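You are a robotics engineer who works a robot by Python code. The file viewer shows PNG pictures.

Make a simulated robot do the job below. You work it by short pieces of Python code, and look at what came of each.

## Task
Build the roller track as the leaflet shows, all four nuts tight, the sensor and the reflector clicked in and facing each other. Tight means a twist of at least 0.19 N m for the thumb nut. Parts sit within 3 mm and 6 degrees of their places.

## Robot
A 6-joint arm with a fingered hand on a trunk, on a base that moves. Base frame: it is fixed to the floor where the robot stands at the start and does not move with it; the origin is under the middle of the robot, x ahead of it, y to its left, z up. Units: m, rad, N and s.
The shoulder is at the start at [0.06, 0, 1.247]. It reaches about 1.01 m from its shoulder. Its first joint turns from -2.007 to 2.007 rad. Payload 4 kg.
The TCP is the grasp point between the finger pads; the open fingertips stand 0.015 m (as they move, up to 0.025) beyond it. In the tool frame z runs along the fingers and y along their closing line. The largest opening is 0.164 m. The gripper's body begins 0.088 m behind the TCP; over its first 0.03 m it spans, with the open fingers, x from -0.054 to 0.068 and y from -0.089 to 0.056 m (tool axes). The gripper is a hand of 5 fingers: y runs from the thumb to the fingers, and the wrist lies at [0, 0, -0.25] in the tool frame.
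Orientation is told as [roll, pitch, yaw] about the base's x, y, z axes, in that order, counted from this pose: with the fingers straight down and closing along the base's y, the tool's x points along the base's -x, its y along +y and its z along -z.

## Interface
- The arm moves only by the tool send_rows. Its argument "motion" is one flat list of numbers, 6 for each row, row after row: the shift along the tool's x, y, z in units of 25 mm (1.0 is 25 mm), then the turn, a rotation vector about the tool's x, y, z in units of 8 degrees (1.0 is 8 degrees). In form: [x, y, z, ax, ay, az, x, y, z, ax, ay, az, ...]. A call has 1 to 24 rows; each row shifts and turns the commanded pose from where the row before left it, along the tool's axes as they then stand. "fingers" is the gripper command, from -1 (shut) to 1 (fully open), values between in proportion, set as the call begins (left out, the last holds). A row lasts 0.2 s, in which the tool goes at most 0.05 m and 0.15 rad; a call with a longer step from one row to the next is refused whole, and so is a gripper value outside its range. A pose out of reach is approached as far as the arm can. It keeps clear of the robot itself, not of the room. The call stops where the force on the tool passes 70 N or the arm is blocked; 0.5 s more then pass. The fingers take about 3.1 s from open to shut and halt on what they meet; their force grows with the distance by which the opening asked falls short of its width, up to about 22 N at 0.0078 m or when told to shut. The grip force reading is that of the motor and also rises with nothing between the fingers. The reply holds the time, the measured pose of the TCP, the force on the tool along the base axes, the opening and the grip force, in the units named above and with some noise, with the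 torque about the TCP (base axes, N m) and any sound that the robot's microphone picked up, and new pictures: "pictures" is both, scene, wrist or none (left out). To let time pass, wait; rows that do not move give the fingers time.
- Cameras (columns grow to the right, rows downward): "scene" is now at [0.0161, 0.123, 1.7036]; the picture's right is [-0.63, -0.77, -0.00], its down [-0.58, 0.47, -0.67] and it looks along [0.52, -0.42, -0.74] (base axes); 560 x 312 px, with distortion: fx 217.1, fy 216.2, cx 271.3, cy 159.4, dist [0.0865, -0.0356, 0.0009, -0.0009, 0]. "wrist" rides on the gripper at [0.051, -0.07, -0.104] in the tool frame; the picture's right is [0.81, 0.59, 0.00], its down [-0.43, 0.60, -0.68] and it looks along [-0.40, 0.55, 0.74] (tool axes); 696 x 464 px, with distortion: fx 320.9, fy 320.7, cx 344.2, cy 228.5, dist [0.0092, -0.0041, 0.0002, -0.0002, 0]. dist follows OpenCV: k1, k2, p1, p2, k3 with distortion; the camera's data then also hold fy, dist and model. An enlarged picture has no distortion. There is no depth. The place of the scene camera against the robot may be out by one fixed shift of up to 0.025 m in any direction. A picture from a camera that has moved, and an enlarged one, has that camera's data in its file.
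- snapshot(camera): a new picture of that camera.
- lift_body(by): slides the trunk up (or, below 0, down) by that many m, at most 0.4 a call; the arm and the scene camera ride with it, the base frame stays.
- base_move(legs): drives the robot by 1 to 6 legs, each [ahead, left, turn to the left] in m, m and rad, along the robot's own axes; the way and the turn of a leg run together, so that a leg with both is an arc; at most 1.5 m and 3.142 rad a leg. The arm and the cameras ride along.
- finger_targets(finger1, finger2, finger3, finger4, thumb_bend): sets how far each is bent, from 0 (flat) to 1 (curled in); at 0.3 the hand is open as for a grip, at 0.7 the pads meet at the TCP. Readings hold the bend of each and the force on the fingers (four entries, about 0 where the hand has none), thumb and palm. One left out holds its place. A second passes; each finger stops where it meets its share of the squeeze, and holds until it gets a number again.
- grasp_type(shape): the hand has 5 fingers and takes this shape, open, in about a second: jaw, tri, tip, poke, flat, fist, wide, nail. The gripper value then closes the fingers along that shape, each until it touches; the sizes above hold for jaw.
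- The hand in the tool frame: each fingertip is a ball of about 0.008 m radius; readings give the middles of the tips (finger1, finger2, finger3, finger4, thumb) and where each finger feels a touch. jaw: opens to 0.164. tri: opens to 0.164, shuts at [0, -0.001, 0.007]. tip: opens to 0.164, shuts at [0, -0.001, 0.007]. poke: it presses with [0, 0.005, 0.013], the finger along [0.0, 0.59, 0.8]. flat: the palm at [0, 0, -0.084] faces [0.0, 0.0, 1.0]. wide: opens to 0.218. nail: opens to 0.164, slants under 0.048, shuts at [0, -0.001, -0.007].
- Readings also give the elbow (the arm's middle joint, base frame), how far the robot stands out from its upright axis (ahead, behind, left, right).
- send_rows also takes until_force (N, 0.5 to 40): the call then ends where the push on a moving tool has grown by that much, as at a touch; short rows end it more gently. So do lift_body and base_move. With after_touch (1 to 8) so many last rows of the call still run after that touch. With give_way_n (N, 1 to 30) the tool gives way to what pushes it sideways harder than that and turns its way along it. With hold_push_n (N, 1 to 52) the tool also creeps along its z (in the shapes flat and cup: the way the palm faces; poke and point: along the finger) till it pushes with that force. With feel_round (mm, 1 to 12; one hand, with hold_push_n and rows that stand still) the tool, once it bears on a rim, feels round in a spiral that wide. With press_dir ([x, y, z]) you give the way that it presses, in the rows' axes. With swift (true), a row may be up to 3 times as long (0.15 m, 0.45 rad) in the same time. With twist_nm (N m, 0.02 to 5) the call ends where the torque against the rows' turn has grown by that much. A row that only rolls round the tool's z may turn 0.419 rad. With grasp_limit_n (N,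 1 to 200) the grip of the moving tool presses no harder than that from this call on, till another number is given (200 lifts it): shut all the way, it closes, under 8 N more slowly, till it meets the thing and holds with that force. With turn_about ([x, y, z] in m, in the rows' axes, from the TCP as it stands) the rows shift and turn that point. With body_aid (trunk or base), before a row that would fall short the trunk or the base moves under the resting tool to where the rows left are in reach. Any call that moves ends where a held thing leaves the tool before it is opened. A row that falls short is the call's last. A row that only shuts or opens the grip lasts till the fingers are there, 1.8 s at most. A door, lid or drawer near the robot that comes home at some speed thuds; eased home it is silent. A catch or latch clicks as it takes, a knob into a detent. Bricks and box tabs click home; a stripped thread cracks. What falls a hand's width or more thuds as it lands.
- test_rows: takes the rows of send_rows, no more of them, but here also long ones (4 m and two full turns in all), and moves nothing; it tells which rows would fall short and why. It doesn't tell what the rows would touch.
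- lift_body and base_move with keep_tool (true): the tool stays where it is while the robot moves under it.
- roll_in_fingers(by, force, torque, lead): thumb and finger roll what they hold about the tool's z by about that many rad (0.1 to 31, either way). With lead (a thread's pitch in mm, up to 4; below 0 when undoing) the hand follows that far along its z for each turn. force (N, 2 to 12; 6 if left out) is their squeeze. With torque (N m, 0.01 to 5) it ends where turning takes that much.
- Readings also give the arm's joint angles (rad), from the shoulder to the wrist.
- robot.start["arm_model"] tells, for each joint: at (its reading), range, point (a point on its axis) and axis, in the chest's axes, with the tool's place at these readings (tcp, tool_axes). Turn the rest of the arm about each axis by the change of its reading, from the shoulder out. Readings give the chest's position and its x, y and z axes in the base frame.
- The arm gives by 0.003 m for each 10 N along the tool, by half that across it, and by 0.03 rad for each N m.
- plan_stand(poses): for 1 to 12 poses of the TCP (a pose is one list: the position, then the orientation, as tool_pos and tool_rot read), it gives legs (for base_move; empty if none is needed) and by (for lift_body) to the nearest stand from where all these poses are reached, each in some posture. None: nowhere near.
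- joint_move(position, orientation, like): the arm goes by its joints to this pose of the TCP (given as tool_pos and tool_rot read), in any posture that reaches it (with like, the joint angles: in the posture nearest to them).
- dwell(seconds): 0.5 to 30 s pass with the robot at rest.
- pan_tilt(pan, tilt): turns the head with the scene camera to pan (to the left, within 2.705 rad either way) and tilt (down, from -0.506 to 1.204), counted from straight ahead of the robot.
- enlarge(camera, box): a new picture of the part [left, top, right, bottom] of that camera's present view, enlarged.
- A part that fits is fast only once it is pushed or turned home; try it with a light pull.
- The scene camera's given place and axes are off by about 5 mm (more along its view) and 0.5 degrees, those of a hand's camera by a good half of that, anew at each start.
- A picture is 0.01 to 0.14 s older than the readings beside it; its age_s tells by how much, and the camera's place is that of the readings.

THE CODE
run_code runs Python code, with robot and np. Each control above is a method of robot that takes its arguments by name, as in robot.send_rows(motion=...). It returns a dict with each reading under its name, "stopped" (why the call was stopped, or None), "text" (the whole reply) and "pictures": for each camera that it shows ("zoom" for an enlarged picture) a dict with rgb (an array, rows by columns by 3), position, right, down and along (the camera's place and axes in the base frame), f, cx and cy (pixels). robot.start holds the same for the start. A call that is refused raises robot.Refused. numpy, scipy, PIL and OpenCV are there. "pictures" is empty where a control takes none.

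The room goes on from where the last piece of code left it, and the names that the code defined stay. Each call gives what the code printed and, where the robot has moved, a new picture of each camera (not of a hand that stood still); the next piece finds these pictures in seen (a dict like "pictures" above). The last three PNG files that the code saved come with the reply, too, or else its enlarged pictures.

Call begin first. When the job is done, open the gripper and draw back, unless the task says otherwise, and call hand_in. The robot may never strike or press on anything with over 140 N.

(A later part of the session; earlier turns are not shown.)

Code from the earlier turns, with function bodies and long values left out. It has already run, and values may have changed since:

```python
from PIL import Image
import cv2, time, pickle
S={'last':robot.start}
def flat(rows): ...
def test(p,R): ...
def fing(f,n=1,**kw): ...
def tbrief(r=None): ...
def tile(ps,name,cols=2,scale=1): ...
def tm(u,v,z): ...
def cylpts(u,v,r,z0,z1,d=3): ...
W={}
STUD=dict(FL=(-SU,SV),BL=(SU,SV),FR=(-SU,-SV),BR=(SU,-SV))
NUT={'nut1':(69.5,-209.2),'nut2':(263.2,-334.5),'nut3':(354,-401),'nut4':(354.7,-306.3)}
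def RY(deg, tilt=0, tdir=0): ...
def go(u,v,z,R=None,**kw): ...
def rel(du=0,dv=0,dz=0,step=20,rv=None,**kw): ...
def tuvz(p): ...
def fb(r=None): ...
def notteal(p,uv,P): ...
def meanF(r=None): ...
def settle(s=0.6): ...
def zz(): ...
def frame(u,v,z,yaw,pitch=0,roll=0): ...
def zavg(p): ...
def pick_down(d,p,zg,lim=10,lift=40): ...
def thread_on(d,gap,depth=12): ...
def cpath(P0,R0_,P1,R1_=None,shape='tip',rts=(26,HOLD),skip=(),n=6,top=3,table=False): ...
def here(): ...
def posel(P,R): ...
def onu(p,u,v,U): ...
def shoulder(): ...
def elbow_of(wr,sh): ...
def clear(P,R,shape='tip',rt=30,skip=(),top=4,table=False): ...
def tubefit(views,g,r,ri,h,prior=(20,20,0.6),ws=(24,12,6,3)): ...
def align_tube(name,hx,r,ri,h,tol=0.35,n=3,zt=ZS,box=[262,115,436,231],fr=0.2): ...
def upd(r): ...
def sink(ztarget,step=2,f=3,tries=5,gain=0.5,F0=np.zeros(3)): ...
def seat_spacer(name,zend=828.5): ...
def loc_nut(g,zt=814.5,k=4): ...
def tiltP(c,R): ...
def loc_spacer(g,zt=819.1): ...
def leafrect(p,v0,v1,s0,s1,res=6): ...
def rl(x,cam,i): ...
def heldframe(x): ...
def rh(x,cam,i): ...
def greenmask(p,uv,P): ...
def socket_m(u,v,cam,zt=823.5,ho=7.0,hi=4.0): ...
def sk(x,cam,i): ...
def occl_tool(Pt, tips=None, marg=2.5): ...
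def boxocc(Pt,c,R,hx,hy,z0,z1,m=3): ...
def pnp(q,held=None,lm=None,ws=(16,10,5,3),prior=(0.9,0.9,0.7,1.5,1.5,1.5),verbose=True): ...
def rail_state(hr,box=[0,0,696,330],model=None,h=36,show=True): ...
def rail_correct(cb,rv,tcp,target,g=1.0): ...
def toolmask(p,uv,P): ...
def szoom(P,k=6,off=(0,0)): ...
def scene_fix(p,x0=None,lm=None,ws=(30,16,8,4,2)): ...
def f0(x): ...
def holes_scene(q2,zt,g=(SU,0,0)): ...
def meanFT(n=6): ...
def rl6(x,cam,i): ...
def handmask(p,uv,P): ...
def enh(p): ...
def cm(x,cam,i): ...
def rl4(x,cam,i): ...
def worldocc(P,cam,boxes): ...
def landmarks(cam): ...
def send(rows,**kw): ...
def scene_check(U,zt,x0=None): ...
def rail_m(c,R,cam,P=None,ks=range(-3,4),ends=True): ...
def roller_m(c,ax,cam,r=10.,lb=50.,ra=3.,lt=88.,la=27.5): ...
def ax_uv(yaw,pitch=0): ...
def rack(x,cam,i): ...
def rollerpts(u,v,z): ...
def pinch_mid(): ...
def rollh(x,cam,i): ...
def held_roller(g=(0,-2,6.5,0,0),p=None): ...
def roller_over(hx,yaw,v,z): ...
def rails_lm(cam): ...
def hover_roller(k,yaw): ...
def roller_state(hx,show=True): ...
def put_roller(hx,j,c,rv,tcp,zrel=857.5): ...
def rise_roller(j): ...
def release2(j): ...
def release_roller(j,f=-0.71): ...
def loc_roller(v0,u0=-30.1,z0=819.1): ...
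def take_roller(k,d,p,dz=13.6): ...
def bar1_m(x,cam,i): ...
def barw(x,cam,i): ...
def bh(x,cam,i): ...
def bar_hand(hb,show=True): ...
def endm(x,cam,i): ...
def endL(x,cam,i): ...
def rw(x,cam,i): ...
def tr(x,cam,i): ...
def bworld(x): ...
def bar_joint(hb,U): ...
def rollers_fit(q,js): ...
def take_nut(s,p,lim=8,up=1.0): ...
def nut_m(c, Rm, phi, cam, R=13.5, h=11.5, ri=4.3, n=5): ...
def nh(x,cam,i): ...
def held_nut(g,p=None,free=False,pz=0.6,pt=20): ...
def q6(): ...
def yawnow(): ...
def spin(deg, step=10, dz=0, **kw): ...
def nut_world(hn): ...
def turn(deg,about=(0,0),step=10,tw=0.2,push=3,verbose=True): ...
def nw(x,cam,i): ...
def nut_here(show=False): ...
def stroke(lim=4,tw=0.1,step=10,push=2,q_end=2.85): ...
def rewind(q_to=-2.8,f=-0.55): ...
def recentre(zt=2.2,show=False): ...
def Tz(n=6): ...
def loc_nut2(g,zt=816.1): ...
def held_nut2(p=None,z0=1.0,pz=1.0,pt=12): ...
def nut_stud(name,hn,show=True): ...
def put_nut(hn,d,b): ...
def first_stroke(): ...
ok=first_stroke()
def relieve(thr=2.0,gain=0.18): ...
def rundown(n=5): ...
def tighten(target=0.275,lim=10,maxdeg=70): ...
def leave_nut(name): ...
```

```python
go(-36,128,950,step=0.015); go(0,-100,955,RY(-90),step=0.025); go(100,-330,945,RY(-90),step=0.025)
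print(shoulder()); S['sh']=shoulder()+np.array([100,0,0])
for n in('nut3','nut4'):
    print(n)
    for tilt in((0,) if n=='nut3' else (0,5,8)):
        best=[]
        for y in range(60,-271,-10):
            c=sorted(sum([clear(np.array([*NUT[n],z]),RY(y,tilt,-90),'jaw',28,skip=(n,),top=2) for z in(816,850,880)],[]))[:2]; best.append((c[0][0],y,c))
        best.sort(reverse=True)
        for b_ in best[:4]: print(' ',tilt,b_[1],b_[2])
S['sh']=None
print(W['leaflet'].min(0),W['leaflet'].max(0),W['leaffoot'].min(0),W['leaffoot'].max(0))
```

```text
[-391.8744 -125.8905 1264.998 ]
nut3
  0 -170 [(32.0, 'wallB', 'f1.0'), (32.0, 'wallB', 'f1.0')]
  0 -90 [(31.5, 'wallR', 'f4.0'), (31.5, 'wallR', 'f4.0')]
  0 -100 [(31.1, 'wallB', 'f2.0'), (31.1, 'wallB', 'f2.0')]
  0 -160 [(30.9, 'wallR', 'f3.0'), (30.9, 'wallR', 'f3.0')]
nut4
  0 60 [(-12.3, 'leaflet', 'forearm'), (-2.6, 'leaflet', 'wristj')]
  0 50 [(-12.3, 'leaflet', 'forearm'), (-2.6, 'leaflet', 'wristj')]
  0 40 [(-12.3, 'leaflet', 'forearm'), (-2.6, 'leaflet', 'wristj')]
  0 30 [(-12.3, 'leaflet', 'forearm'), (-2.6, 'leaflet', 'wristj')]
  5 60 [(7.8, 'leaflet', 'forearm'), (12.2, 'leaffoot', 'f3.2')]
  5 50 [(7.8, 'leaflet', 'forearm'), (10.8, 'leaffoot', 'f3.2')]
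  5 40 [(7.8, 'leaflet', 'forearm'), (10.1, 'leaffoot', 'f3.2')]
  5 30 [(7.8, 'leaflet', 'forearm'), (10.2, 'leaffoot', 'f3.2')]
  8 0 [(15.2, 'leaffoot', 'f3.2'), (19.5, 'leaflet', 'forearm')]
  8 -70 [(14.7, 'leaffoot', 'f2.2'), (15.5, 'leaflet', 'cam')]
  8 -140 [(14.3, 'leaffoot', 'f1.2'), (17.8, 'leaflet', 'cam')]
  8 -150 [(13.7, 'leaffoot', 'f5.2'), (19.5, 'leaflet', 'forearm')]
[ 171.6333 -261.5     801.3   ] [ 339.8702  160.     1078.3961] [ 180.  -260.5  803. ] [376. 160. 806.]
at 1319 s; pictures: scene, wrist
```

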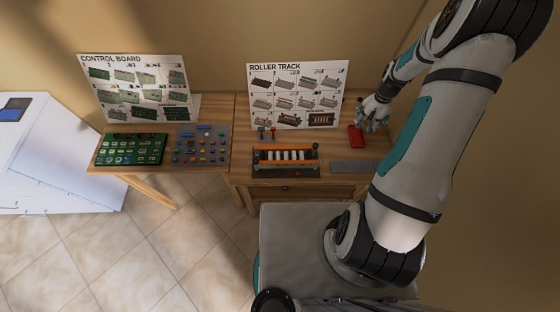

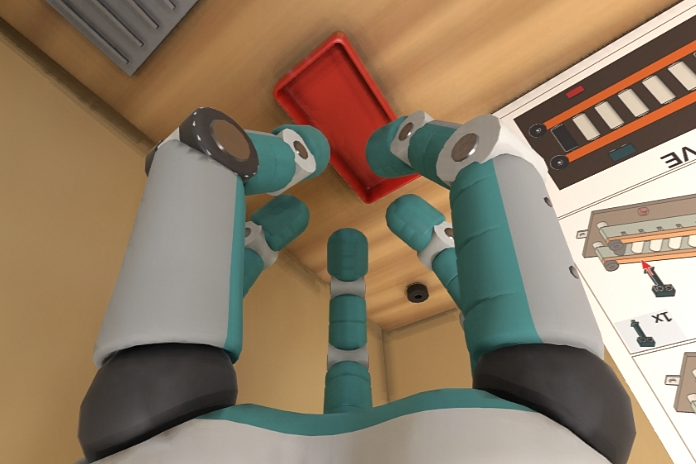

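```python
for sh in [(-292,-125,1265),(-292,-125,1340),(-285,-150,1340),(-285,-150,1265)]:
    S['sh']=np.array(sh,float)
    for tilt,td in((5,-90),(6,-90),(6,-75),(6,-60)):
        best=[]
        for y in (-20,-40,-60,-70,-80,-200,-215,-230):
            c=sorted(sum([clear(np.array([*NUT['nut4'],z]),RY(y,tilt,td),'jaw',26,skip=('nut4','leaffoot'),top=3) for z in(818,850)],[]))[:3]; best.append((c[0][0],y,c))
        best.sort(reverse=True); print(sh,tilt,td,best[0][1:])
S['sh']=None
```

```text
(-292, -125, 1265) 5 -90 (-20, [(8.1, 'leaflet', 'forearm'), (17.0, 'leaflet', 'wristj'), (35.0, 'wallB', 'f3.0')])
(-292, -125, 1265) 6 -90 (-20, [(12.0, 'leaflet', 'forearm'), (21.0, 'leaflet', 'wristj'), (34.7, 'nut3', 'f5.1')])
(-292, -125, 1265) 6 -75 (-20, [(9.9, 'leaflet', 'forearm'), (20.6, 'leaflet', 'forearm'), (33.3, 'wallB', 'wristj')])
(-292, -125, 1265) 6 -60 (-20, [(6.5, 'leaflet', 'forearm'), (18.5, 'leaflet', 'forearm'), (26.9, 'wallB', 'wristj')])
(-292, -125, 1340) 5 -90 (-20, [(8.1, 'leaflet', 'forearm'), (17.0, 'leaflet', 'wristj'), (35.0, 'wallB', 'f3.0')])
(-292, -125, 1340) 6 -90 (-20, [(12.0, 'leaflet', 'forearm'), (21.0, 'leaflet', 'wristj'), (34.7, 'nut3', 'f5.1')])
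(-292, -125, 1340) 6 -75 (-20, [(9.9, 'leaflet', 'forearm'), (20.9, 'leaflet', 'forearm'), (33.3, 'wallB', 'wristj')])
(-292, -125, 1340) 6 -60 (-20, [(6.3, 'leaflet', 'forearm'), (18.8, 'leaflet', 'forearm'), (26.9, 'wallB', 'wristj')])
(-285, -150, 1340) 5 -90 (-20, [(9.4, 'leaflet', 'forearm'), (17.0, 'leaflet', 'wristj'), (35.0, 'wallB', 'f3.0')])
(-285, -150, 1340) 6 -90 (-20, [(13.4, 'leaflet', 'forearm'), (21.0, 'leaflet', 'wristj'), (34.7, 'nut3', 'f5.1')])
(-285, -150, 1340) 6 -75 (-20, [(11.6, 'leaflet', 'forearm'), (21.7, 'leaflet', 'wristj'), (33.3, 'wallB', 'wristj')])
(-285, -150, 1340) 6 -60 (-20, [(8.5, 'leaflet', 'forearm'), (20.4, 'leaflet', 'forearm'), (26.9, 'wallB', 'wristj')])
(-285, -150, 1265) 5 -90 (-20, [(9.3, 'leaflet', 'forearm'), (17.0, 'leaflet', 'wristj'), (35.0, 'wallB', 'f3.0')])
(-285, -150, 1265) 6 -90 (-20, [(13.3, 'leaflet', 'forearm'), (21.0, 'leaflet', 'wristj'), (34.7, 'nut3', 'f5.1')])
(-285, -150, 1265) 6 -75 (-20, [(11.5, 'leaflet', 'forearm'), (21.7, 'leaflet', 'wristj'), (33.3, 'wallB', 'wristj')])
(-285, -150, 1265) 6 -60 (-20, [(8.3, 'leaflet', 'forearm'), (19.9, 'leaflet', 'forearm'), (26.9, 'wallB', 'wristj')])
at 1319 s; pictures: none, as the robot has not moved
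```

```python
P0=here(); r=upd(robot.base_move(legs=[[0.10,0,0]],keep_tool=True)); print(r['text'].split('time_s')[0], r['stopped']); print(P0,here(),shoulder(),r['robot x, y, heading'])
for y in(-20,-40,-60,-70):
    R4=RY(y,5,-90)
    print(y,cpath((100,-330,945),RY(-90),(250,-365,900),RY(y),shape='jaw',rts=(26,)),cpath((250,-365,900),RY(y),(353,-350,865),R4,shape='jaw',rts=(26,)),cpath((353,-350,865),R4,(353,-307,855),R4,shape='jaw',rts=(26,)))
```

```text
None
[  99.7524 -329.2851  945.2   ] [  99.1531 -330.5061  945.2   ] [-292.4758 -123.6943 1267.634 ] [0.1226, -0.1228, -0.172]
-20 [(41.3, 'leaflet', 'f2.0'), (62.8, 'wallR', 'cam'), (67.5, 'tray', 'f1.2')] [(33.7, 'leaflet', 'f2.0'), (35.4, 'nut3', 'f5.2'), (35.8, 'wallB', 'f3.0')] [(18.2, 'leaflet', 'wristj'), (24.8, 'nut4', 'f5.2'), (35.4, 'nut3', 'f5.2')]
-40 [(34.1, 'leaflet', 'f2.0'), (68.3, 'tray', 'f1.2'), (75.7, 'wallR', 'f4.0')] [(27.5, 'wallB', 'f3.0'), (33.1, 'leaflet', 'f2.0'), (36.9, 'nut4', 'f2.2')] [(18.2, 'leaflet', 'wristj'), (24.7, 'nut4', 'f4.2'), (27.5, 'wallB', 'f3.0')]
-60 [(36.6, 'leaflet', 'f2.0'), (68.0, 'wallR', 'f4.0'), (69.2, 'tray', 'f5.2')] [(26.0, 'wallB', 'f3.0'), (34.7, 'nut3', 'f4.2'), (37.3, 'nut4', 'f2.2')] [(18.2, 'leaflet', 'wristj'), (24.5, 'nut4', 'f4.2'), (26.0, 'wallB', 'f3.0')]
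-70 [(39.8, 'leaflet', 'f2.0'), (66.7, 'wallR', 'f4.0'), (68.2, 'tray', 'f5.2')] [(28.0, 'wallB', 'f3.0'), (34.4, 'nut3', 'f4.2'), (37.9, 'nut4', 'f2.2')] [(11.9, 'leaflet', 'cam'), (24.5, 'nut4', 'f4.2'), (28.0, 'wallB', 'f3.0')]
at 1322 s; pictures: scene, wrist
```

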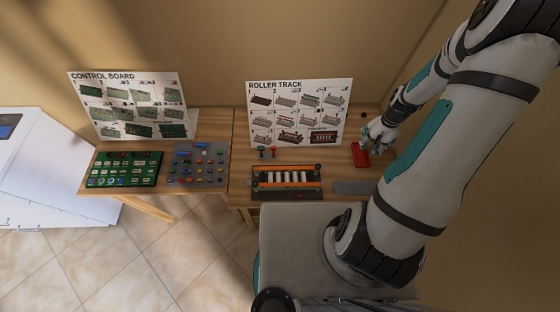

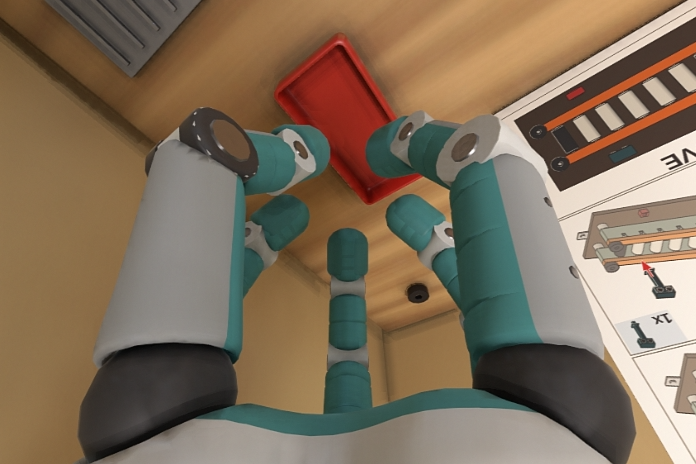

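```python
R4=RY(-25,5,-90)
go(250,-365,900,RY(-25),step=0.02); print(test(tm(353,-345,862),R4)[:200])
go(353,-345,862,R4,step=0.012,until_force=6); settle(0.8); tbrief()
p=szoom([335,-290,1020],k=3); Image.fromarray(cv2.resize(p['rgb'],None,fx=2.4,fy=2.4,interpolation=cv2.INTER_CUBIC)).save('b.png')
s,p,im=loc_nut2(NUT['nut4']); Image.fromarray(im).save('a.png')
```

```text
every row is in reach
fingertips at the last pose, as now bent (base frame): [[0.753, -0.452, 0.855], [0.778, -0.433, 0.857], [0.803, -0.45, 0.856], [0.795, -0.481, 0.853], [0.763, -0.482, 0.853]]
t 1329.7 uvz [ 350.9 -343.   861.9] rot [0.077, 0.037, -0.613] F [-0.4, 0.0, -0.8] T [-0.02, -0.04, 0.0] w 0.0366 g 0.0
 nut [ 353.21 -305.97  816.08   -5.72] 44 / 121 tcp [ 352.2 -341.9  862.3]
at 1330 s; pictures: scene, wrist, b.png, a.png
```

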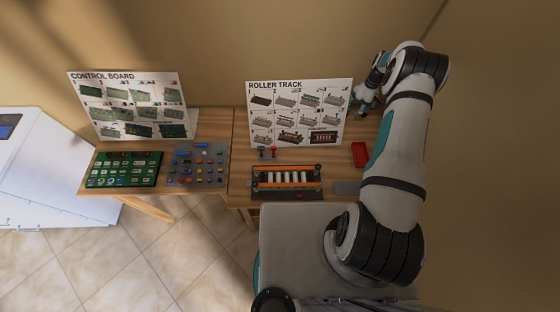

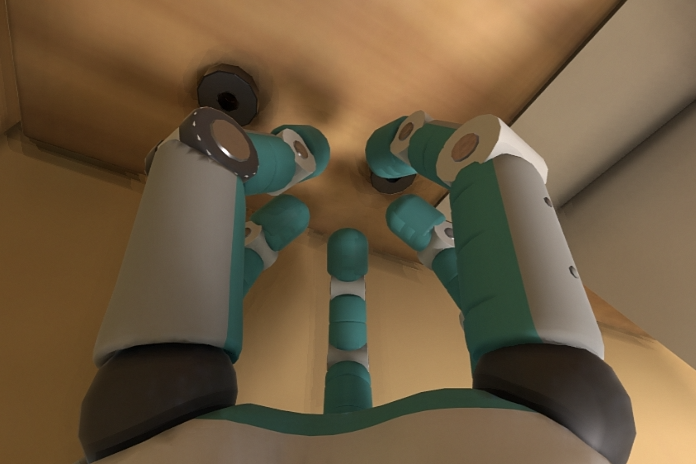

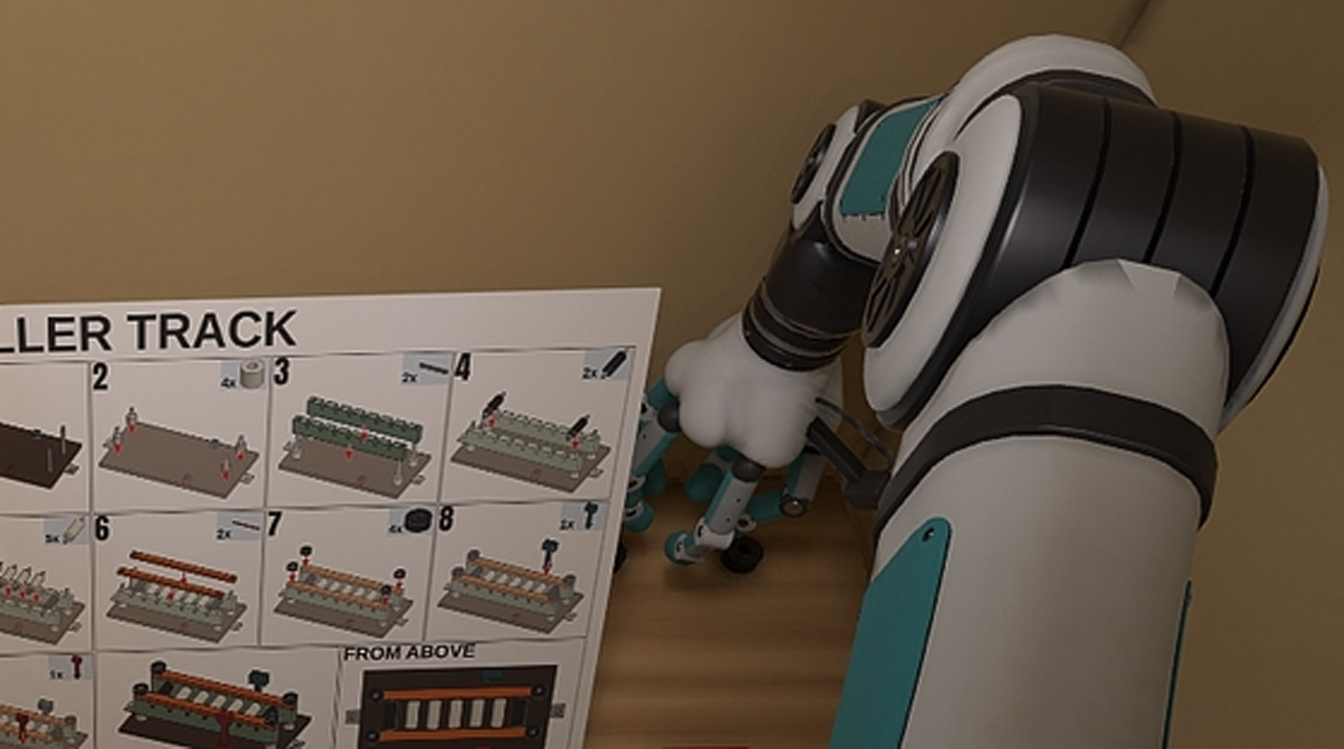

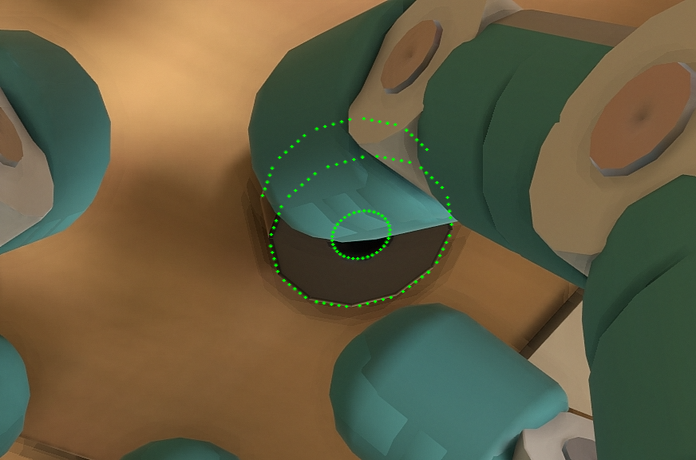

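```python
R4=RY(-25,3.5,-90)
go(353.2,-307.5,850,R4,step=0.006,until_force=5); settle(0.8); tbrief(); fb()
p=szoom([335,-290,1020],k=3); Image.fromarray(cv2.resize(p['rgb'],None,fx=2.0,fy=2.0,interpolation=cv2.INTER_CUBIC)).save('b.png')
s,p,im=loc_nut2((353.2,-306)); Image.fromarray(im).save('a.png')
```

```text
t 1332.4 uvz [ 355.6 -306.6  850. ] rot [0.055, 0.021, -0.609] F [0.4, -0.4, 0.2] T [0.03, -0.03, 0.0] w 0.0366 g 0.1
w 0.0366 g 0.1 ff [0.0, 0.0, 0.0, 0.0, 0.0, 0.0] tips [[25.2, -8.3, 7.1], [15.0, 22.2, 7.5], [-14.6, 22.0, 7.0], [-25.5, -8.0, 6.5], [0.3, -26.5, 7.4]]
 nut [ 352.87 -307.51  816.16  398.65] 58 / 121 tcp [ 355.7 -307.1  849.6]
at 1332 s; pictures: scene, wrist, b.png, a.png
```

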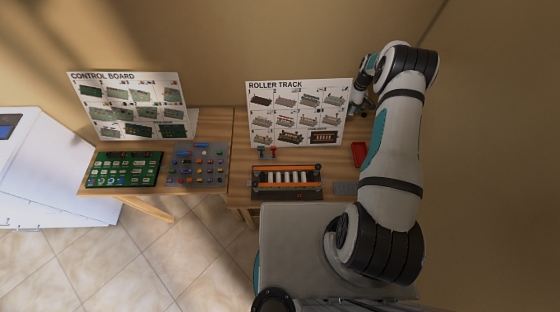

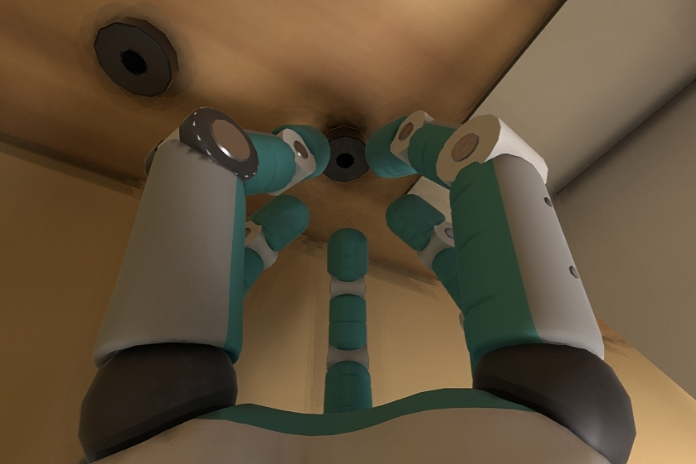

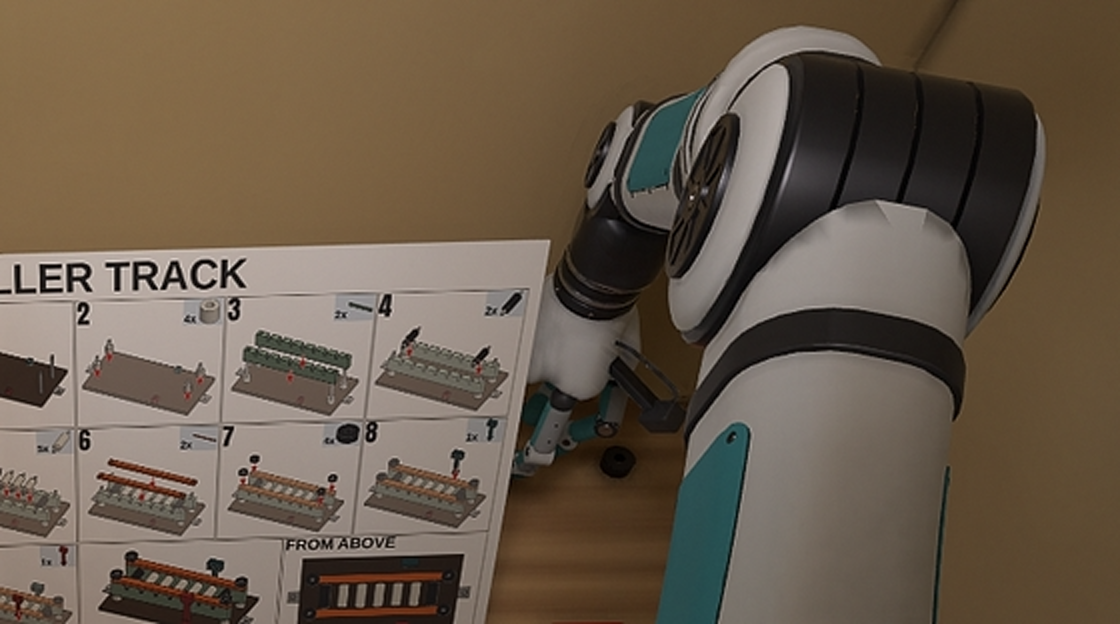

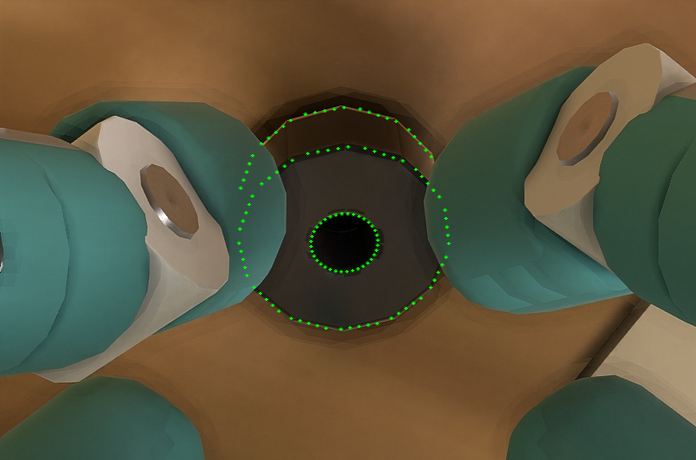

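```python
d=s[:2]-tuvz(p)[:2]+[0,-0.4]
rel(d[0],d[1],832-zavg(p),step=5,until_force=4)
r=rel(0,0,-10,step=3,until_force=3); assert not r['stopped']
r=rel(0,0,-9,step=1.2,until_force=1.5); tbrief(); assert r['stopped'] and zz()<819.5
zpick=zz()
fing(-1,grasp_limit_n=8); send([[0]*6]*2); fb(); print(meanF())
rel(0,0,8,step=3); rel(0,-10,22,step=6); settle(0.6); fb()
del W['nut4']
print(cpath(here(),R4,(340,-345,850),shape='jaw',rts=(20,)),cpath((340,-345,850),R4,(275,-369,845),shape='jaw',rts=(20,)),cpath((275,-369,845),R4,(275,-369,817),shape='jaw',rts=(26,)))
hn4,p,im=held_nut2(); Image.fromarray(im).save('a.png')
```

```text
STOP: stopped in row 7: the force on the tool changed by as much a
t 1336.8 uvz [ 353.2 -308.7  817.4] rot [0.055, 0.021, -0.609] F [-0.7, 0.4, 1.1] T [-0.03, 0.0, 0.01] w 0.0367 g 0.0
w 0.0217 g 5.6 ff [6.5, 5.3, 5.8, 5.7, 4.5, 0.0] tips [[16.9, -5.7, 7.4], [10.6, 15.2, 6.5], [-11.5, 16.1, 7.3], [-17.6, -5.9, 5.8], [-0.1, -19.3, 6.0]]
[0.3165 0.1059 0.21  ]
w 0.0219 g 5.7 ff [6.9, 5.4, 6.1, 5.6, 4.5, 0.0] tips [[16.9, -5.7, 7.4], [10.6, 15.2, 6.5], [-11.5, 16.1, 7.3], [-17.6, -5.9, 5.8], [-0.1, -19.3, 6.0]]
[(21.3, 'leaflet', 'forearm'), (32.1, 'nut3', 'f4.2'), (35.7, 'wallB', 'f3.0')] [(29.0, 'nut3', 'f4.2'), (46.4, 'leaflet', 'wristj'), (49.0, 'wallB', 'f3.0')] [(29.0, 'nut3', 'f4.1'), (31.4, 'tray', 'f1.1'), (46.7, 'leaflet', 'f2.0')]
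   38 [ -0.63   1.58   2.34   3.34  -2.41 409.98]
   37 [  0.54   0.49   0.53   3.55   2.5  204.14]
   37 [  0.52   0.42   0.49   4.09   2.15 284.92]
at 1341 s; pictures: scene, wrist, a.png
```

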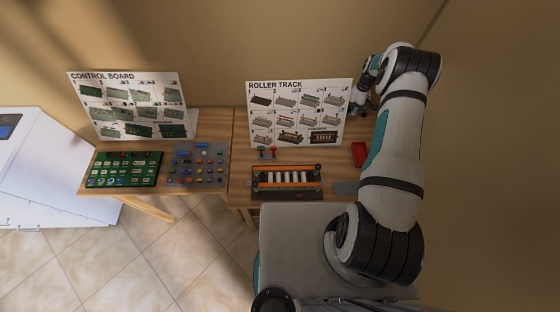

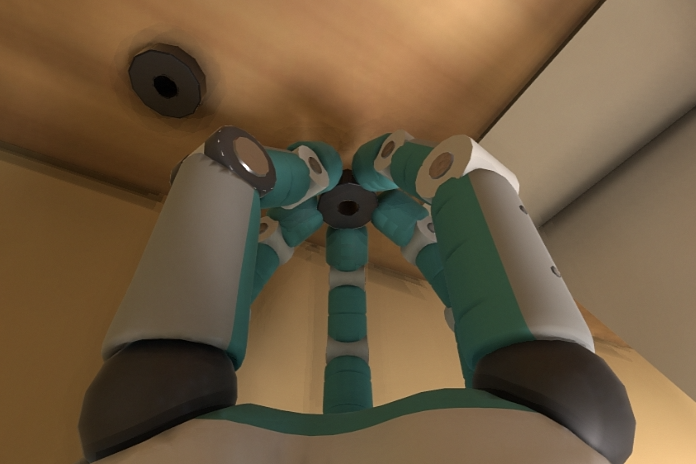

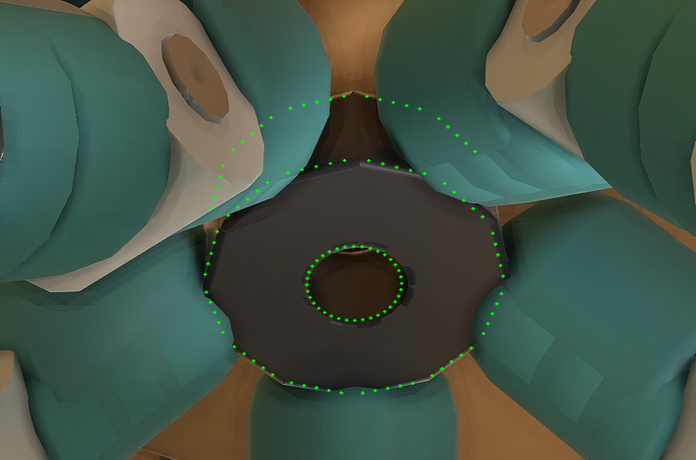

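```python
go(340,-345,850,R4,step=0.008); go(275,-369,845,R4,step=0.012); go(275,-369,824,R4,step=0.006)
r=rel(0,0,-10,step=1.2,until_force=1.8); tbrief(); assert r['stopped']
fing(-0.55); settle(0.5); fb(); rel(0,0,8,step=3); rel(0,0,28,step=8); settle(0.6)
s4,p,im4=loc_nut2((275,-369)); NUT['nut4']=tuple(s4[:2]); W['nut4']=cylpts(s4[0],s4[1],13.6,803,816.2)
R=RY(-90)
print(cpath(here(),R4,(300,-385,870),R,shape='jaw',rts=(28,)),cpath((300,-385,870),R,(*NUT['nut3'],855),shape='jaw',rts=(28,)),cpath((*NUT['nut3'],855),R,(*NUT['nut3'],815),shape='jaw',rts=(28,),skip=('nut3',)))
go(300,-385,870,R,step=0.012); print(test(tm(*NUT['nut3'],855),R)[:100])
go(*NUT['nut3'],855,R,step=0.01,until_force=6); fing(-0.5); settle(0.8)
s,p,im=loc_nut2(NUT['nut3']); tile([im4,im],'a.png')
```

```text
STOP: stopped in row 9: the force on the tool changed by as much a
t 1347.5 uvz [ 274.3 -369.3  816.1] rot [0.051, 0.03, -0.6] F [0.2, -0.8, 1.0] T [-0.03, -0.03, -0.04] w 0.021 g 5.9
w 0.0364 g 0.0 ff [0.0, 0.0, 0.0, 0.6, 0.8, 0.0] tips [[26.2, -9.7, 6.7], [16.1, 22.1, 7.2], [-16.0, 21.7, 7.1], [-25.3, -8.2, 7.5], [-0.6, -25.2, 6.9]]
 nut [ 272.56 -370.36  816.1   249.59] 64 / 121 tcp [ 273.8 -368.8  853.8]
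[(22.2, 'nut4', 'f5.2'), (40.4, 'nut3', 'f3.2'), (43.1, 'leaflet', 'f2.0')] [(27.5, 'nut3', 'f5.2'), (31.5, 'wallR', 'f4.0'), (35.4, 'nut4', 'f5.2')] [(29.1, 'nut4', 'f5.1'), (31.5, 'wallR', 'f4.0'), (36.5, 'wallB', 'f2.0')]
every row is in reach
fingertips at the last pose, as now bent (base frame): [[0.764, -0.49, 0.848],
 nut [ 353.1  -401.51  816.27   40.67] 69 / 121 tcp [ 351.5 -401.5  855.4]
at 1359 s; pictures: scene, wrist, a.png
```

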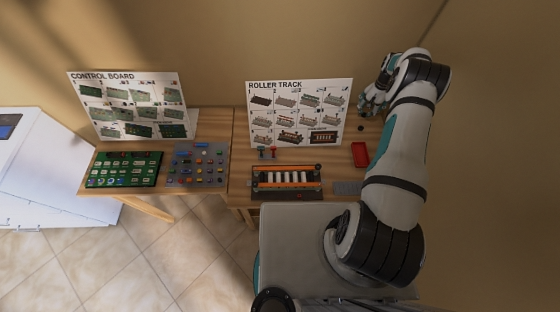

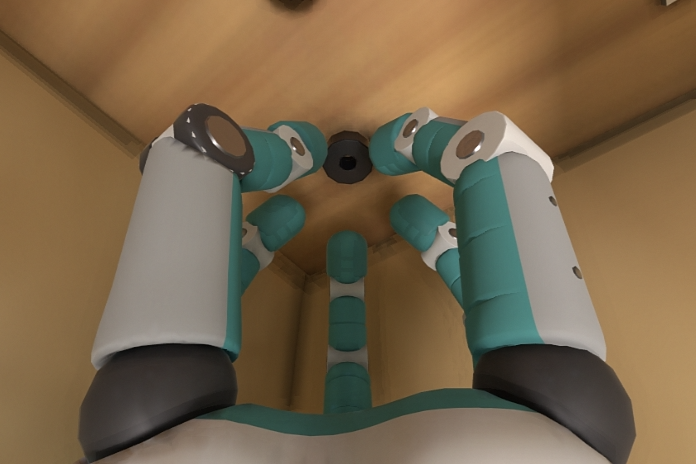

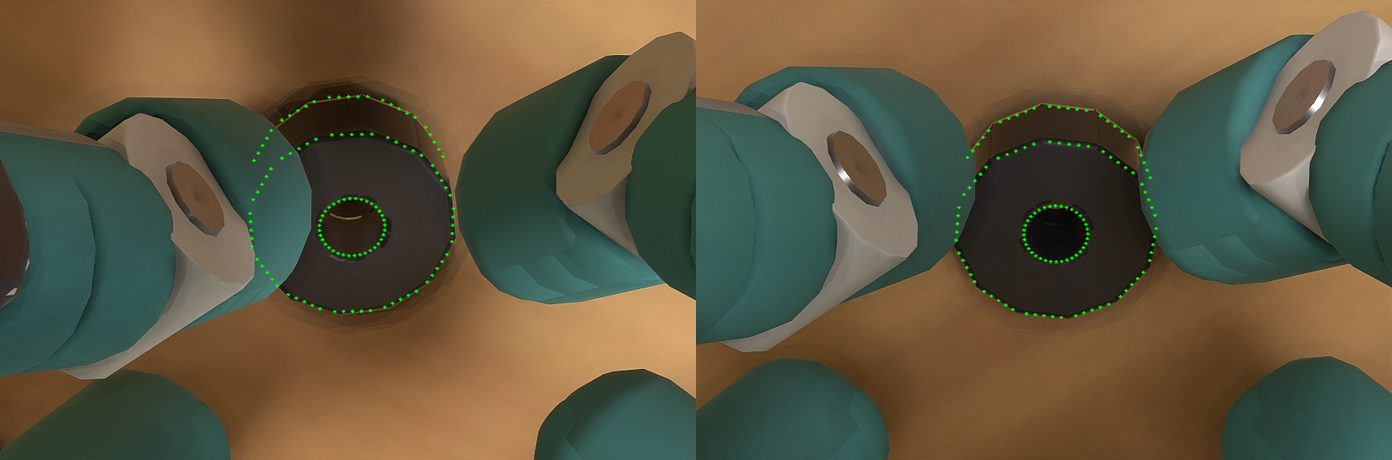

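```python
take_nut(s,p,up=1.2); del W['nut3']
hn,p,im=held_nut2(); Image.fromarray(cv2.resize(im,None,fx=1.4,fy=1.4)).save('a.png')
go(335,-395,875,R,step=0.008); go(200,-369,910,R,step=0.02); go(100,-330,945,R,step=0.02)
P0=here(); r=upd(robot.base_move(legs=[[-0.10,0,0]],keep_tool=True)); print(r['text'].split('time_s')[0], r['stopped']); print(P0,here(),shoulder(),r['robot x, y, heading']); fb()
```

```text
STOP: stopped in row 5: the force on the tool changed by as much a
t 1363.3 uvz [ 355.2 -402.3  816.4] rot [0.0, -0.001, -1.74] F [0.3, 0.1, 0.8] T [0.03, -0.02, -0.05] w 0.0402 g 0.0
w 0.0206 g 5.8 ff [5.7, 5.5, 6.2, 5.0, 6.1, 0.1] tips [[18.9, -5.9, 6.9], [11.3, 15.7, 6.9], [-11.5, 14.9, 6.7], [-17.2, -5.9, 5.9], [0.0, -18.9, 7.4]]
[ 0.0644 -0.4862 -0.12  ]
w 0.0207 g 5.3 ff [6.6, 5.3, 6.5, 5.1, 6.3, 0.1] tips [[16.5, -5.6, 6.3], [11.3, 15.7, 6.9], [-11.5, 14.9, 6.7], [-18.4, -6.8, 5.5], [0.0, -18.9, 7.4]]
   43 [  1.69  -1.64  -1.28  -3.72  -0.91 143.64]
   42 [  1.9   -1.92  -1.72  -3.21  -2.06 275.22]
   41 [  1.79  -1.76  -1.46  -3.88  -3.65 212.02]
 None
[  99.7352 -329.1865  947.2   ] [ 101.5384 -328.4663  945.8   ] [-389.11   -124.3836 1265.822 ] [0.0241, -0.1072, -0.174]
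w 0.0205 g 7.7 ff [7.9, 7.8, 8.3, 7.3, 8.8, 0.1] tips [[16.5, -5.6, 6.3], [11.3, 15.7, 6.9], [-11.3, 15.0, 7.7], [-16.6, -5.9, 8.1], [0.1, -19.1, 7.4]]
at 1376 s; pictures: scene, wrist, a.png
```

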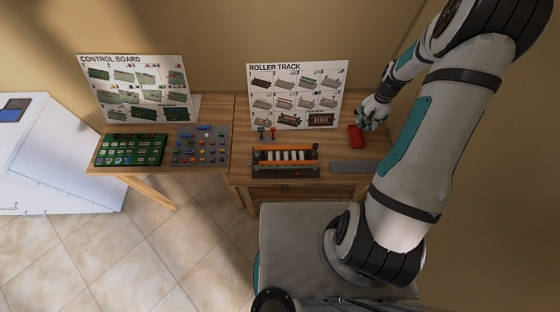

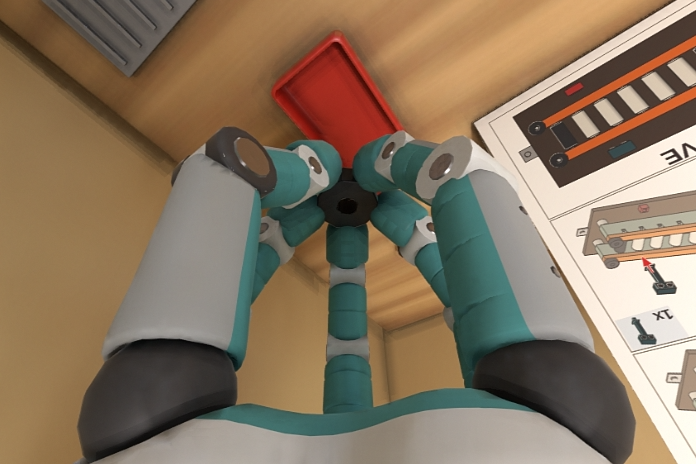

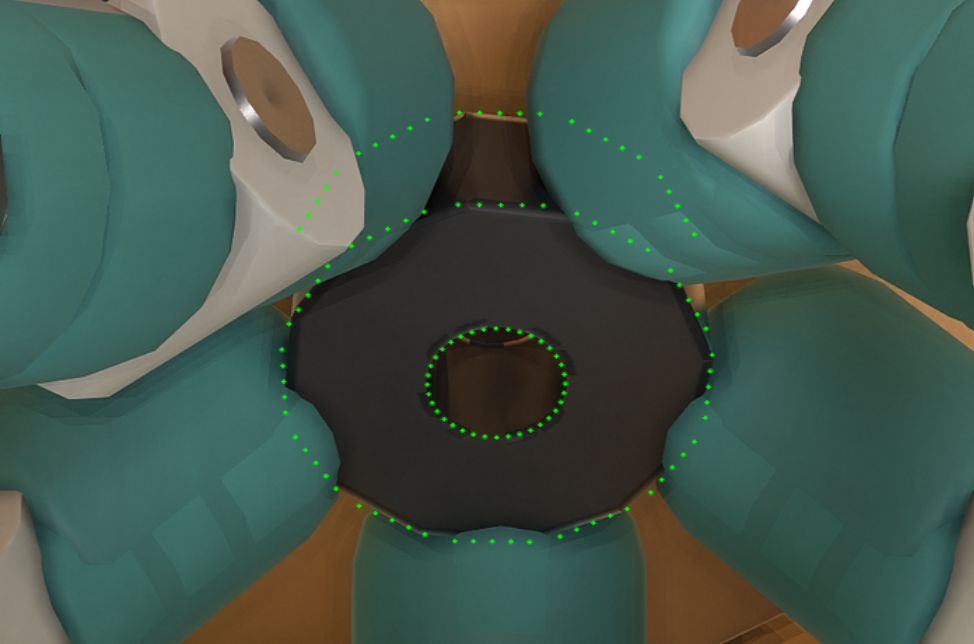

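```python
go(0,-200,945,RY(0),step=0.02); go(-36.1,-128.4,945,RY(65),step=0.02); go(-36.1,-128.4,930,RY(65),step=0.01); print(q6())
S['nphi']=60
hn,p_,im=held_nut([0.6,-0.3,0.7,0,0,60],pz=0.3,pt=10); Image.fromarray(cv2.resize(im,None,fx=1.4,fy=1.4)).save('b.png')
hn,d,b,st=nut_stud('FR',hn)
if np.linalg.norm(d)>1.2:
    rel(d[0],d[1],0,step=3); hn,d,b,st=nut_stud('FR',hn)
```

```text
-2.717
 nut in hand [ 0.64 -0.34  0.63 -2.81 -2.83  4.78] sd [ 0.15  0.19  0.28  7.86  8.41 42.98] 31 / 121
 nut in hand [  0.77  -0.64   0.58  -4.46  -4.42 -25.43] sd [ 0.15  0.19  0.28  8.64  9.   47.56] 42 / 121
fit [ -36.22 -128.6   884.02] sd [0.16 0.3  0.58] inl 69 / 102 med 0.15
 nut bottom [ -35.45 -130.66  915.72] stud [ -36.22 -128.6   884.02] err [-0.77  2.06] tilt [ 4. -1.]
 nut in hand [  0.79  -0.67   0.53  -5.94  -5.85 -32.84] sd [ 0.15  0.19  0.28  8.67  9.05 45.59] 46 / 121
fit [ -36.02 -129.46  884.01] sd [0.16 0.3  0.58] inl 71 / 102 med 0.27
 nut bottom [ -35.37 -128.88  915.19] stud [ -36.02 -129.46  884.01] err [-0.65 -0.58] tilt [ 3. -2.]
at 1385 s; pictures: scene, wrist, b.png, a.png
```

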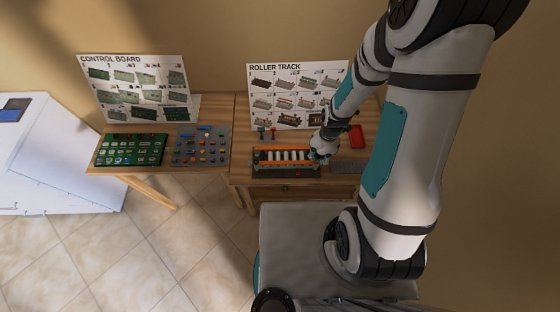

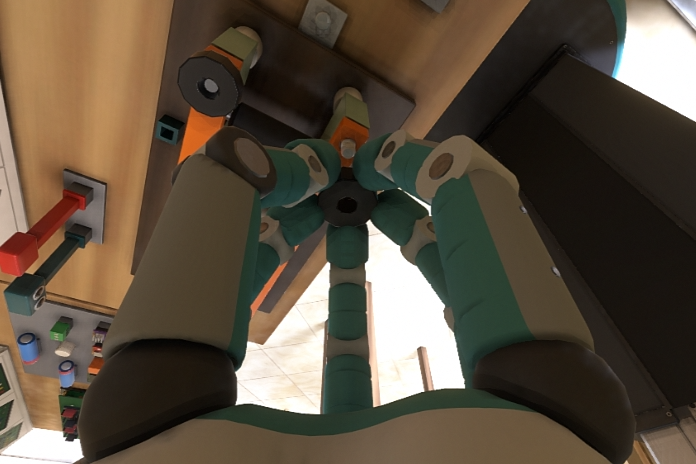

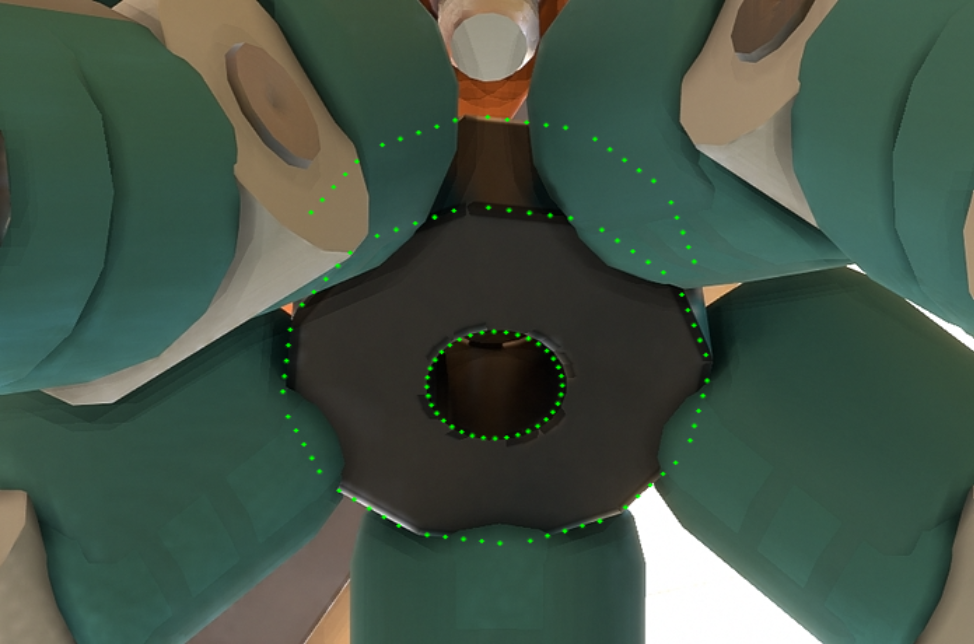

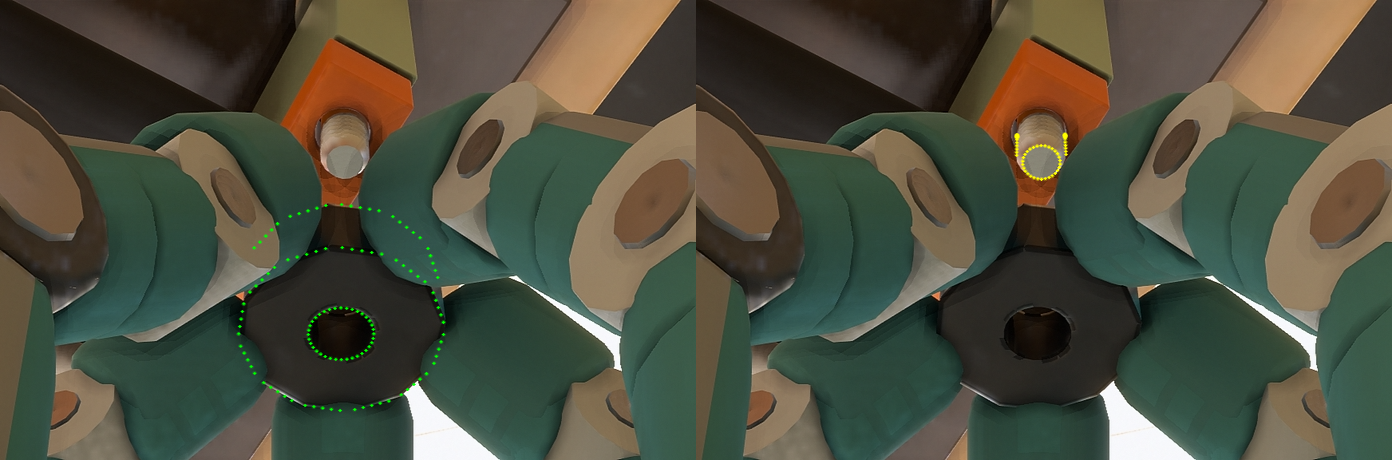

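```python
def put_nut(hn,d,b):
    rel(d[0],d[1],-(b[2]-887),step=6); settle(0.6); tbrief()
    bot=lambda: zz()-hn[2]-13
    for f in(2.5,4):
        r=rel(0,0,876-bot(),step=1.0,until_force=f); settle(0.6); print(np.round(meanF(),1),'bottom',round(bot(),1),np.round(here(),1))
        if bot()<881.0: break
    else:
        r=upd(robot.send_rows(motion=[0]*6*3,hold_push_n=5,feel_round=3)); print(r['text'].split('time_s')[0]); settle(0.6)
        print(meanF(),'bottom',round(bot(),1),np.round(here(),1))
    fb()
    h2,p,im=held_nut(hn,pz=0.7,pt=25); Image.fromarray(cv2.resize(im,None,fx=1.2,fy=1.2)).save('a.png'); print(tuvz(p))
    return 0.5*(tuvz(p)[2]+zz())-hn[2]-13
print(put_nut(hn,d,b))
```

```text
t 1386.9 uvz [ -35.4 -129.3  901.5] rot [-0.005, 0.001, 0.957] F [-0.4, 0.2, 0.0] T [0.01, 0.02, 0.0] w 0.0198 g 5.7
  STOP: stopped in row 8: the force on the tool changed by as much a
[ 0.6  0.8 -1. ] bottom 880.2 [ -34.9 -129.4  893.7]
w 0.0192 g 5.0 ff [5.6, 5.4, 6.7, 6.0, 7.2, 0.0] tips [[16.8, -6.0, 7.9], [11.5, 15.3, 6.6], [-10.8, 14.6, 8.5], [-17.8, -5.1, 7.5], [-0.7, -19.2, 7.3]]
 nut in hand [  1.03  -0.79   0.31 -17.   -16.3  -40.49] sd [ 0.22  0.32  0.49 16.96 15.54 50.2 ] 32 / 121
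[ -36.2774 -126.6781  896.133 ]
881.3853825034844
at 1390 s; pictures: scene, wrist, a.png
```

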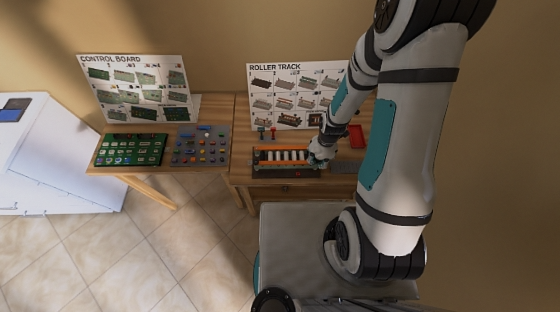

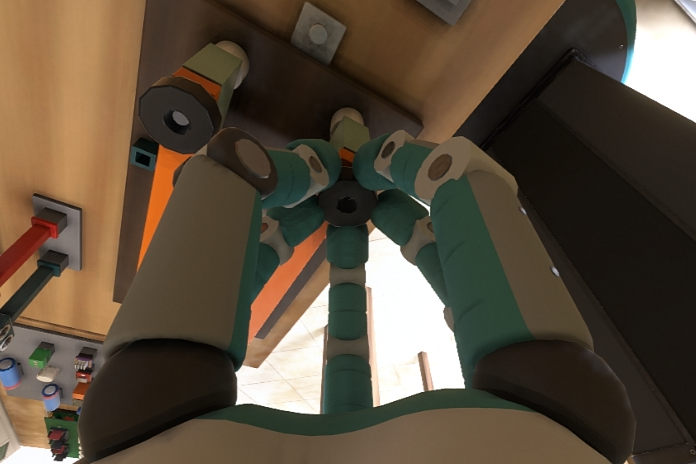

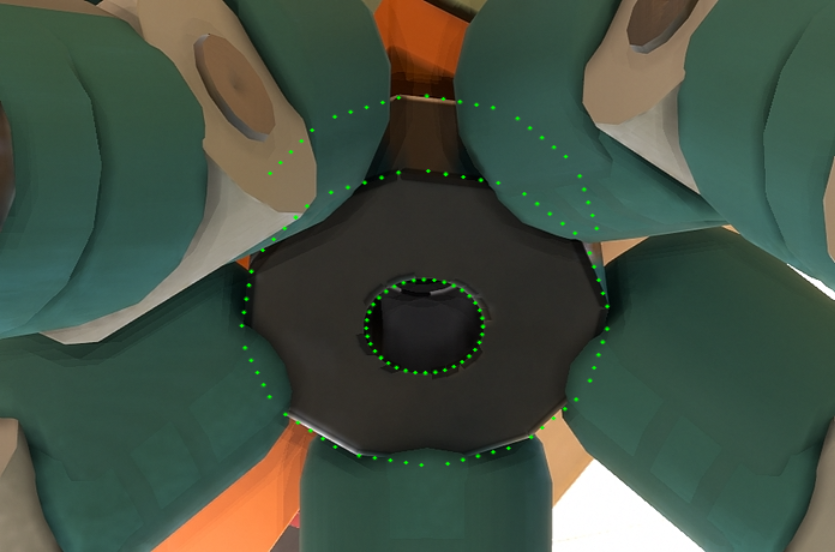

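```python
r=rel(0,0,-4,step=0.8,until_force=4); settle(0.6); print(np.round(meanF(),1),np.round(here(),1)); assert zz()<895.5
ok=first_stroke(); print(ok); assert ok
top=rundown()
```

```text
STOP: stopped in row 4: the force on the tool changed by as much a
[ 0.6  1.  -0.1] [ -34.9 -129.5  893.4]
[ 0.6 -1.6 -0.4]
 turned 79.7 q6 -1.319 uvz [ -35.6 -129.3  892.4] F [1.7 0.9 2.4] T [0.01, 0.01, 0.01] g 8.2  []
 turned 79.9 q6 0.07 uvz [ -35.2 -129.2  892.1] F [ 1.6 -1.6  2.4] T [-0.05, -0.03, 0.0] g 8.3  []
 turned 80.1 q6 1.464 uvz [ -35.  -129.7  891.9] F [ 0.7 -3.6  2.7] T [-0.05, -0.01, 0.03] g 8.0  []
 turned 79.2 q6 2.847 uvz [ -35.6 -129.9  892.4] F [ 1.  -3.8  3.1] T [-0.05, 0.03, 0.06] g 8.5  []
pull [-0.5  0.8 -3.8] 0.1
True
 nut in hand [  0.34   0.64   0.87   0.2    0.43 161.05] sd [ 0.1   0.14  0.24  2.71  2.81 16.07] 90 / 121
  top 892.5 move [-0.7 -0.1  1.6]
w 0.0221 g 3.9 ff [3.8, 4.9, 4.3, 3.5, 4.4, 0.1] tips [[17.6, -6.3, 6.8], [11.4, 15.6, 6.6], [-11.5, 15.5, 7.4], [-18.0, -6.1, 5.4], [0.0, -19.3, 6.3]]
 turned 108.8 q6 -0.878 uvz [ -35.2 -130.1  893.9] F [0.1 0.  2.8] T [0.0, 0.01, 0.06] g 3.8  []
 turned 110.5 q6 1.051 uvz [ -34.4 -130.2  893.7] F [0.7 0.9 1.7] T [0.03, -0.01, 0.02] g 4.1  []
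 turned 102.8 q6 2.841 uvz [ -35.3 -128.9  893.9] F [ 0.1 -0.8  1.4] T [0.01, -0.02, 0.03] g 3.7  []
False 322
 nut in hand [   0.63   -0.54    2.83    0.03   -0.08 -197.23] sd [ 0.12  0.17  0.29  2.81  2.8  20.24] 77 / 121
  top 891.3 move [ 0.3 -0.8 -0.3]
w 0.0212 g 3.4 ff [2.8, 3.9, 3.9, 4.9, 3.7, 0.0] tips [[18.4, -6.0, 6.0], [11.0, 15.4, 7.2], [-9.9, 14.3, 7.3], [-18.9, -6.6, 8.0], [0.3, -18.7, 7.3]]
 turned 111.2 q6 -0.871 uvz [ -35.8 -129.4  892.5] F [0.5 3.2 2. ] T [0.02, -0.04, 0.04] g 3.7  []
 turned 109.8 q6 1.045 uvz [ -35.4 -129.2  892.1] F [0.4 0.5 2.7] T [-0.05, 0.0, 0.05] g 4.3  []
 turned 104.4 q6 2.866 uvz [ -35.6 -129.9  893.2] F [ 0.1 -1.   0.2] T [-0.01, 0.0, 0.03] g 4.1  []
False 325
 nut in hand [  0.24  -0.47   1.73   0.09  -0.08 -95.88] sd [ 0.1   0.14  0.24  2.73  2.77 15.4 ] 93 / 121
  top 890.2 move [ 0.4 -0.4  0.8]
w 0.0202 g 3.9 ff [4.5, 3.2, 4.9, 3.4, 4.0, 0.0] tips [[18.7, -4.8, 7.1], [11.4, 15.1, 7.2], [-12.1, 15.8, 7.2], [-18.8, -6.2, 6.5], [0.3, -18.3, 7.1]]
 turned 110.7 q6 -0.888 uvz [ -34.4 -128.7  890.7] F [-1.8  1.4  2.9] T [0.06, 0.05, 0.0] g 4.2  []
 turned 109.2 q6 1.016 uvz [ -34.1 -128.4  890.8] F [ 0.7  1.6 -1.1] T [-0.01, -0.01, 0.04] g 4.3  []
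 turned 106.4 q6 2.871 uvz [ -34.7 -130.1  889.5] F [1.2 1.5 2.3] T [-0.01, 0.03, 0.01] g 4.0  []
False 326
 nut in hand [0.18 0.09 1.12 0.27 0.75 7.5 ] sd [ 0.1   0.15  0.24  2.77  2.77 15.92] 97 / 121
  top 888.2 move [-0.1 -0.1  1.4]
w 0.0191 g 4.5 ff [5.0, 3.7, 5.6, 3.5, 5.2, 0.0] tips [[18.9, -4.7, 6.4], [11.4, 14.5, 7.1], [-11.8, 14.6, 7.7], [-19.2, -6.2, 6.9], [-0.2, -18.4, 7.2]]
 turned 109.9 q6 -0.887 uvz [ -35.6 -129.3  889.3] F [0.1 5.1 1.4] T [0.02, 0.02, 0.07] g 4.0  []
 turned 72.0 q6 0.37 uvz [ -35.7 -127.5  889.6] F [0.8 1.9 0.3] T [0.0, 0.02, 0.15] g 4.5  []
True 182
(array([-0.3463,  2.589 ,  0.    ]), array([ 0.0264, -0.0157,  0.12  ]))
at 1478 s; pictures: scene, wrist, a.png
```

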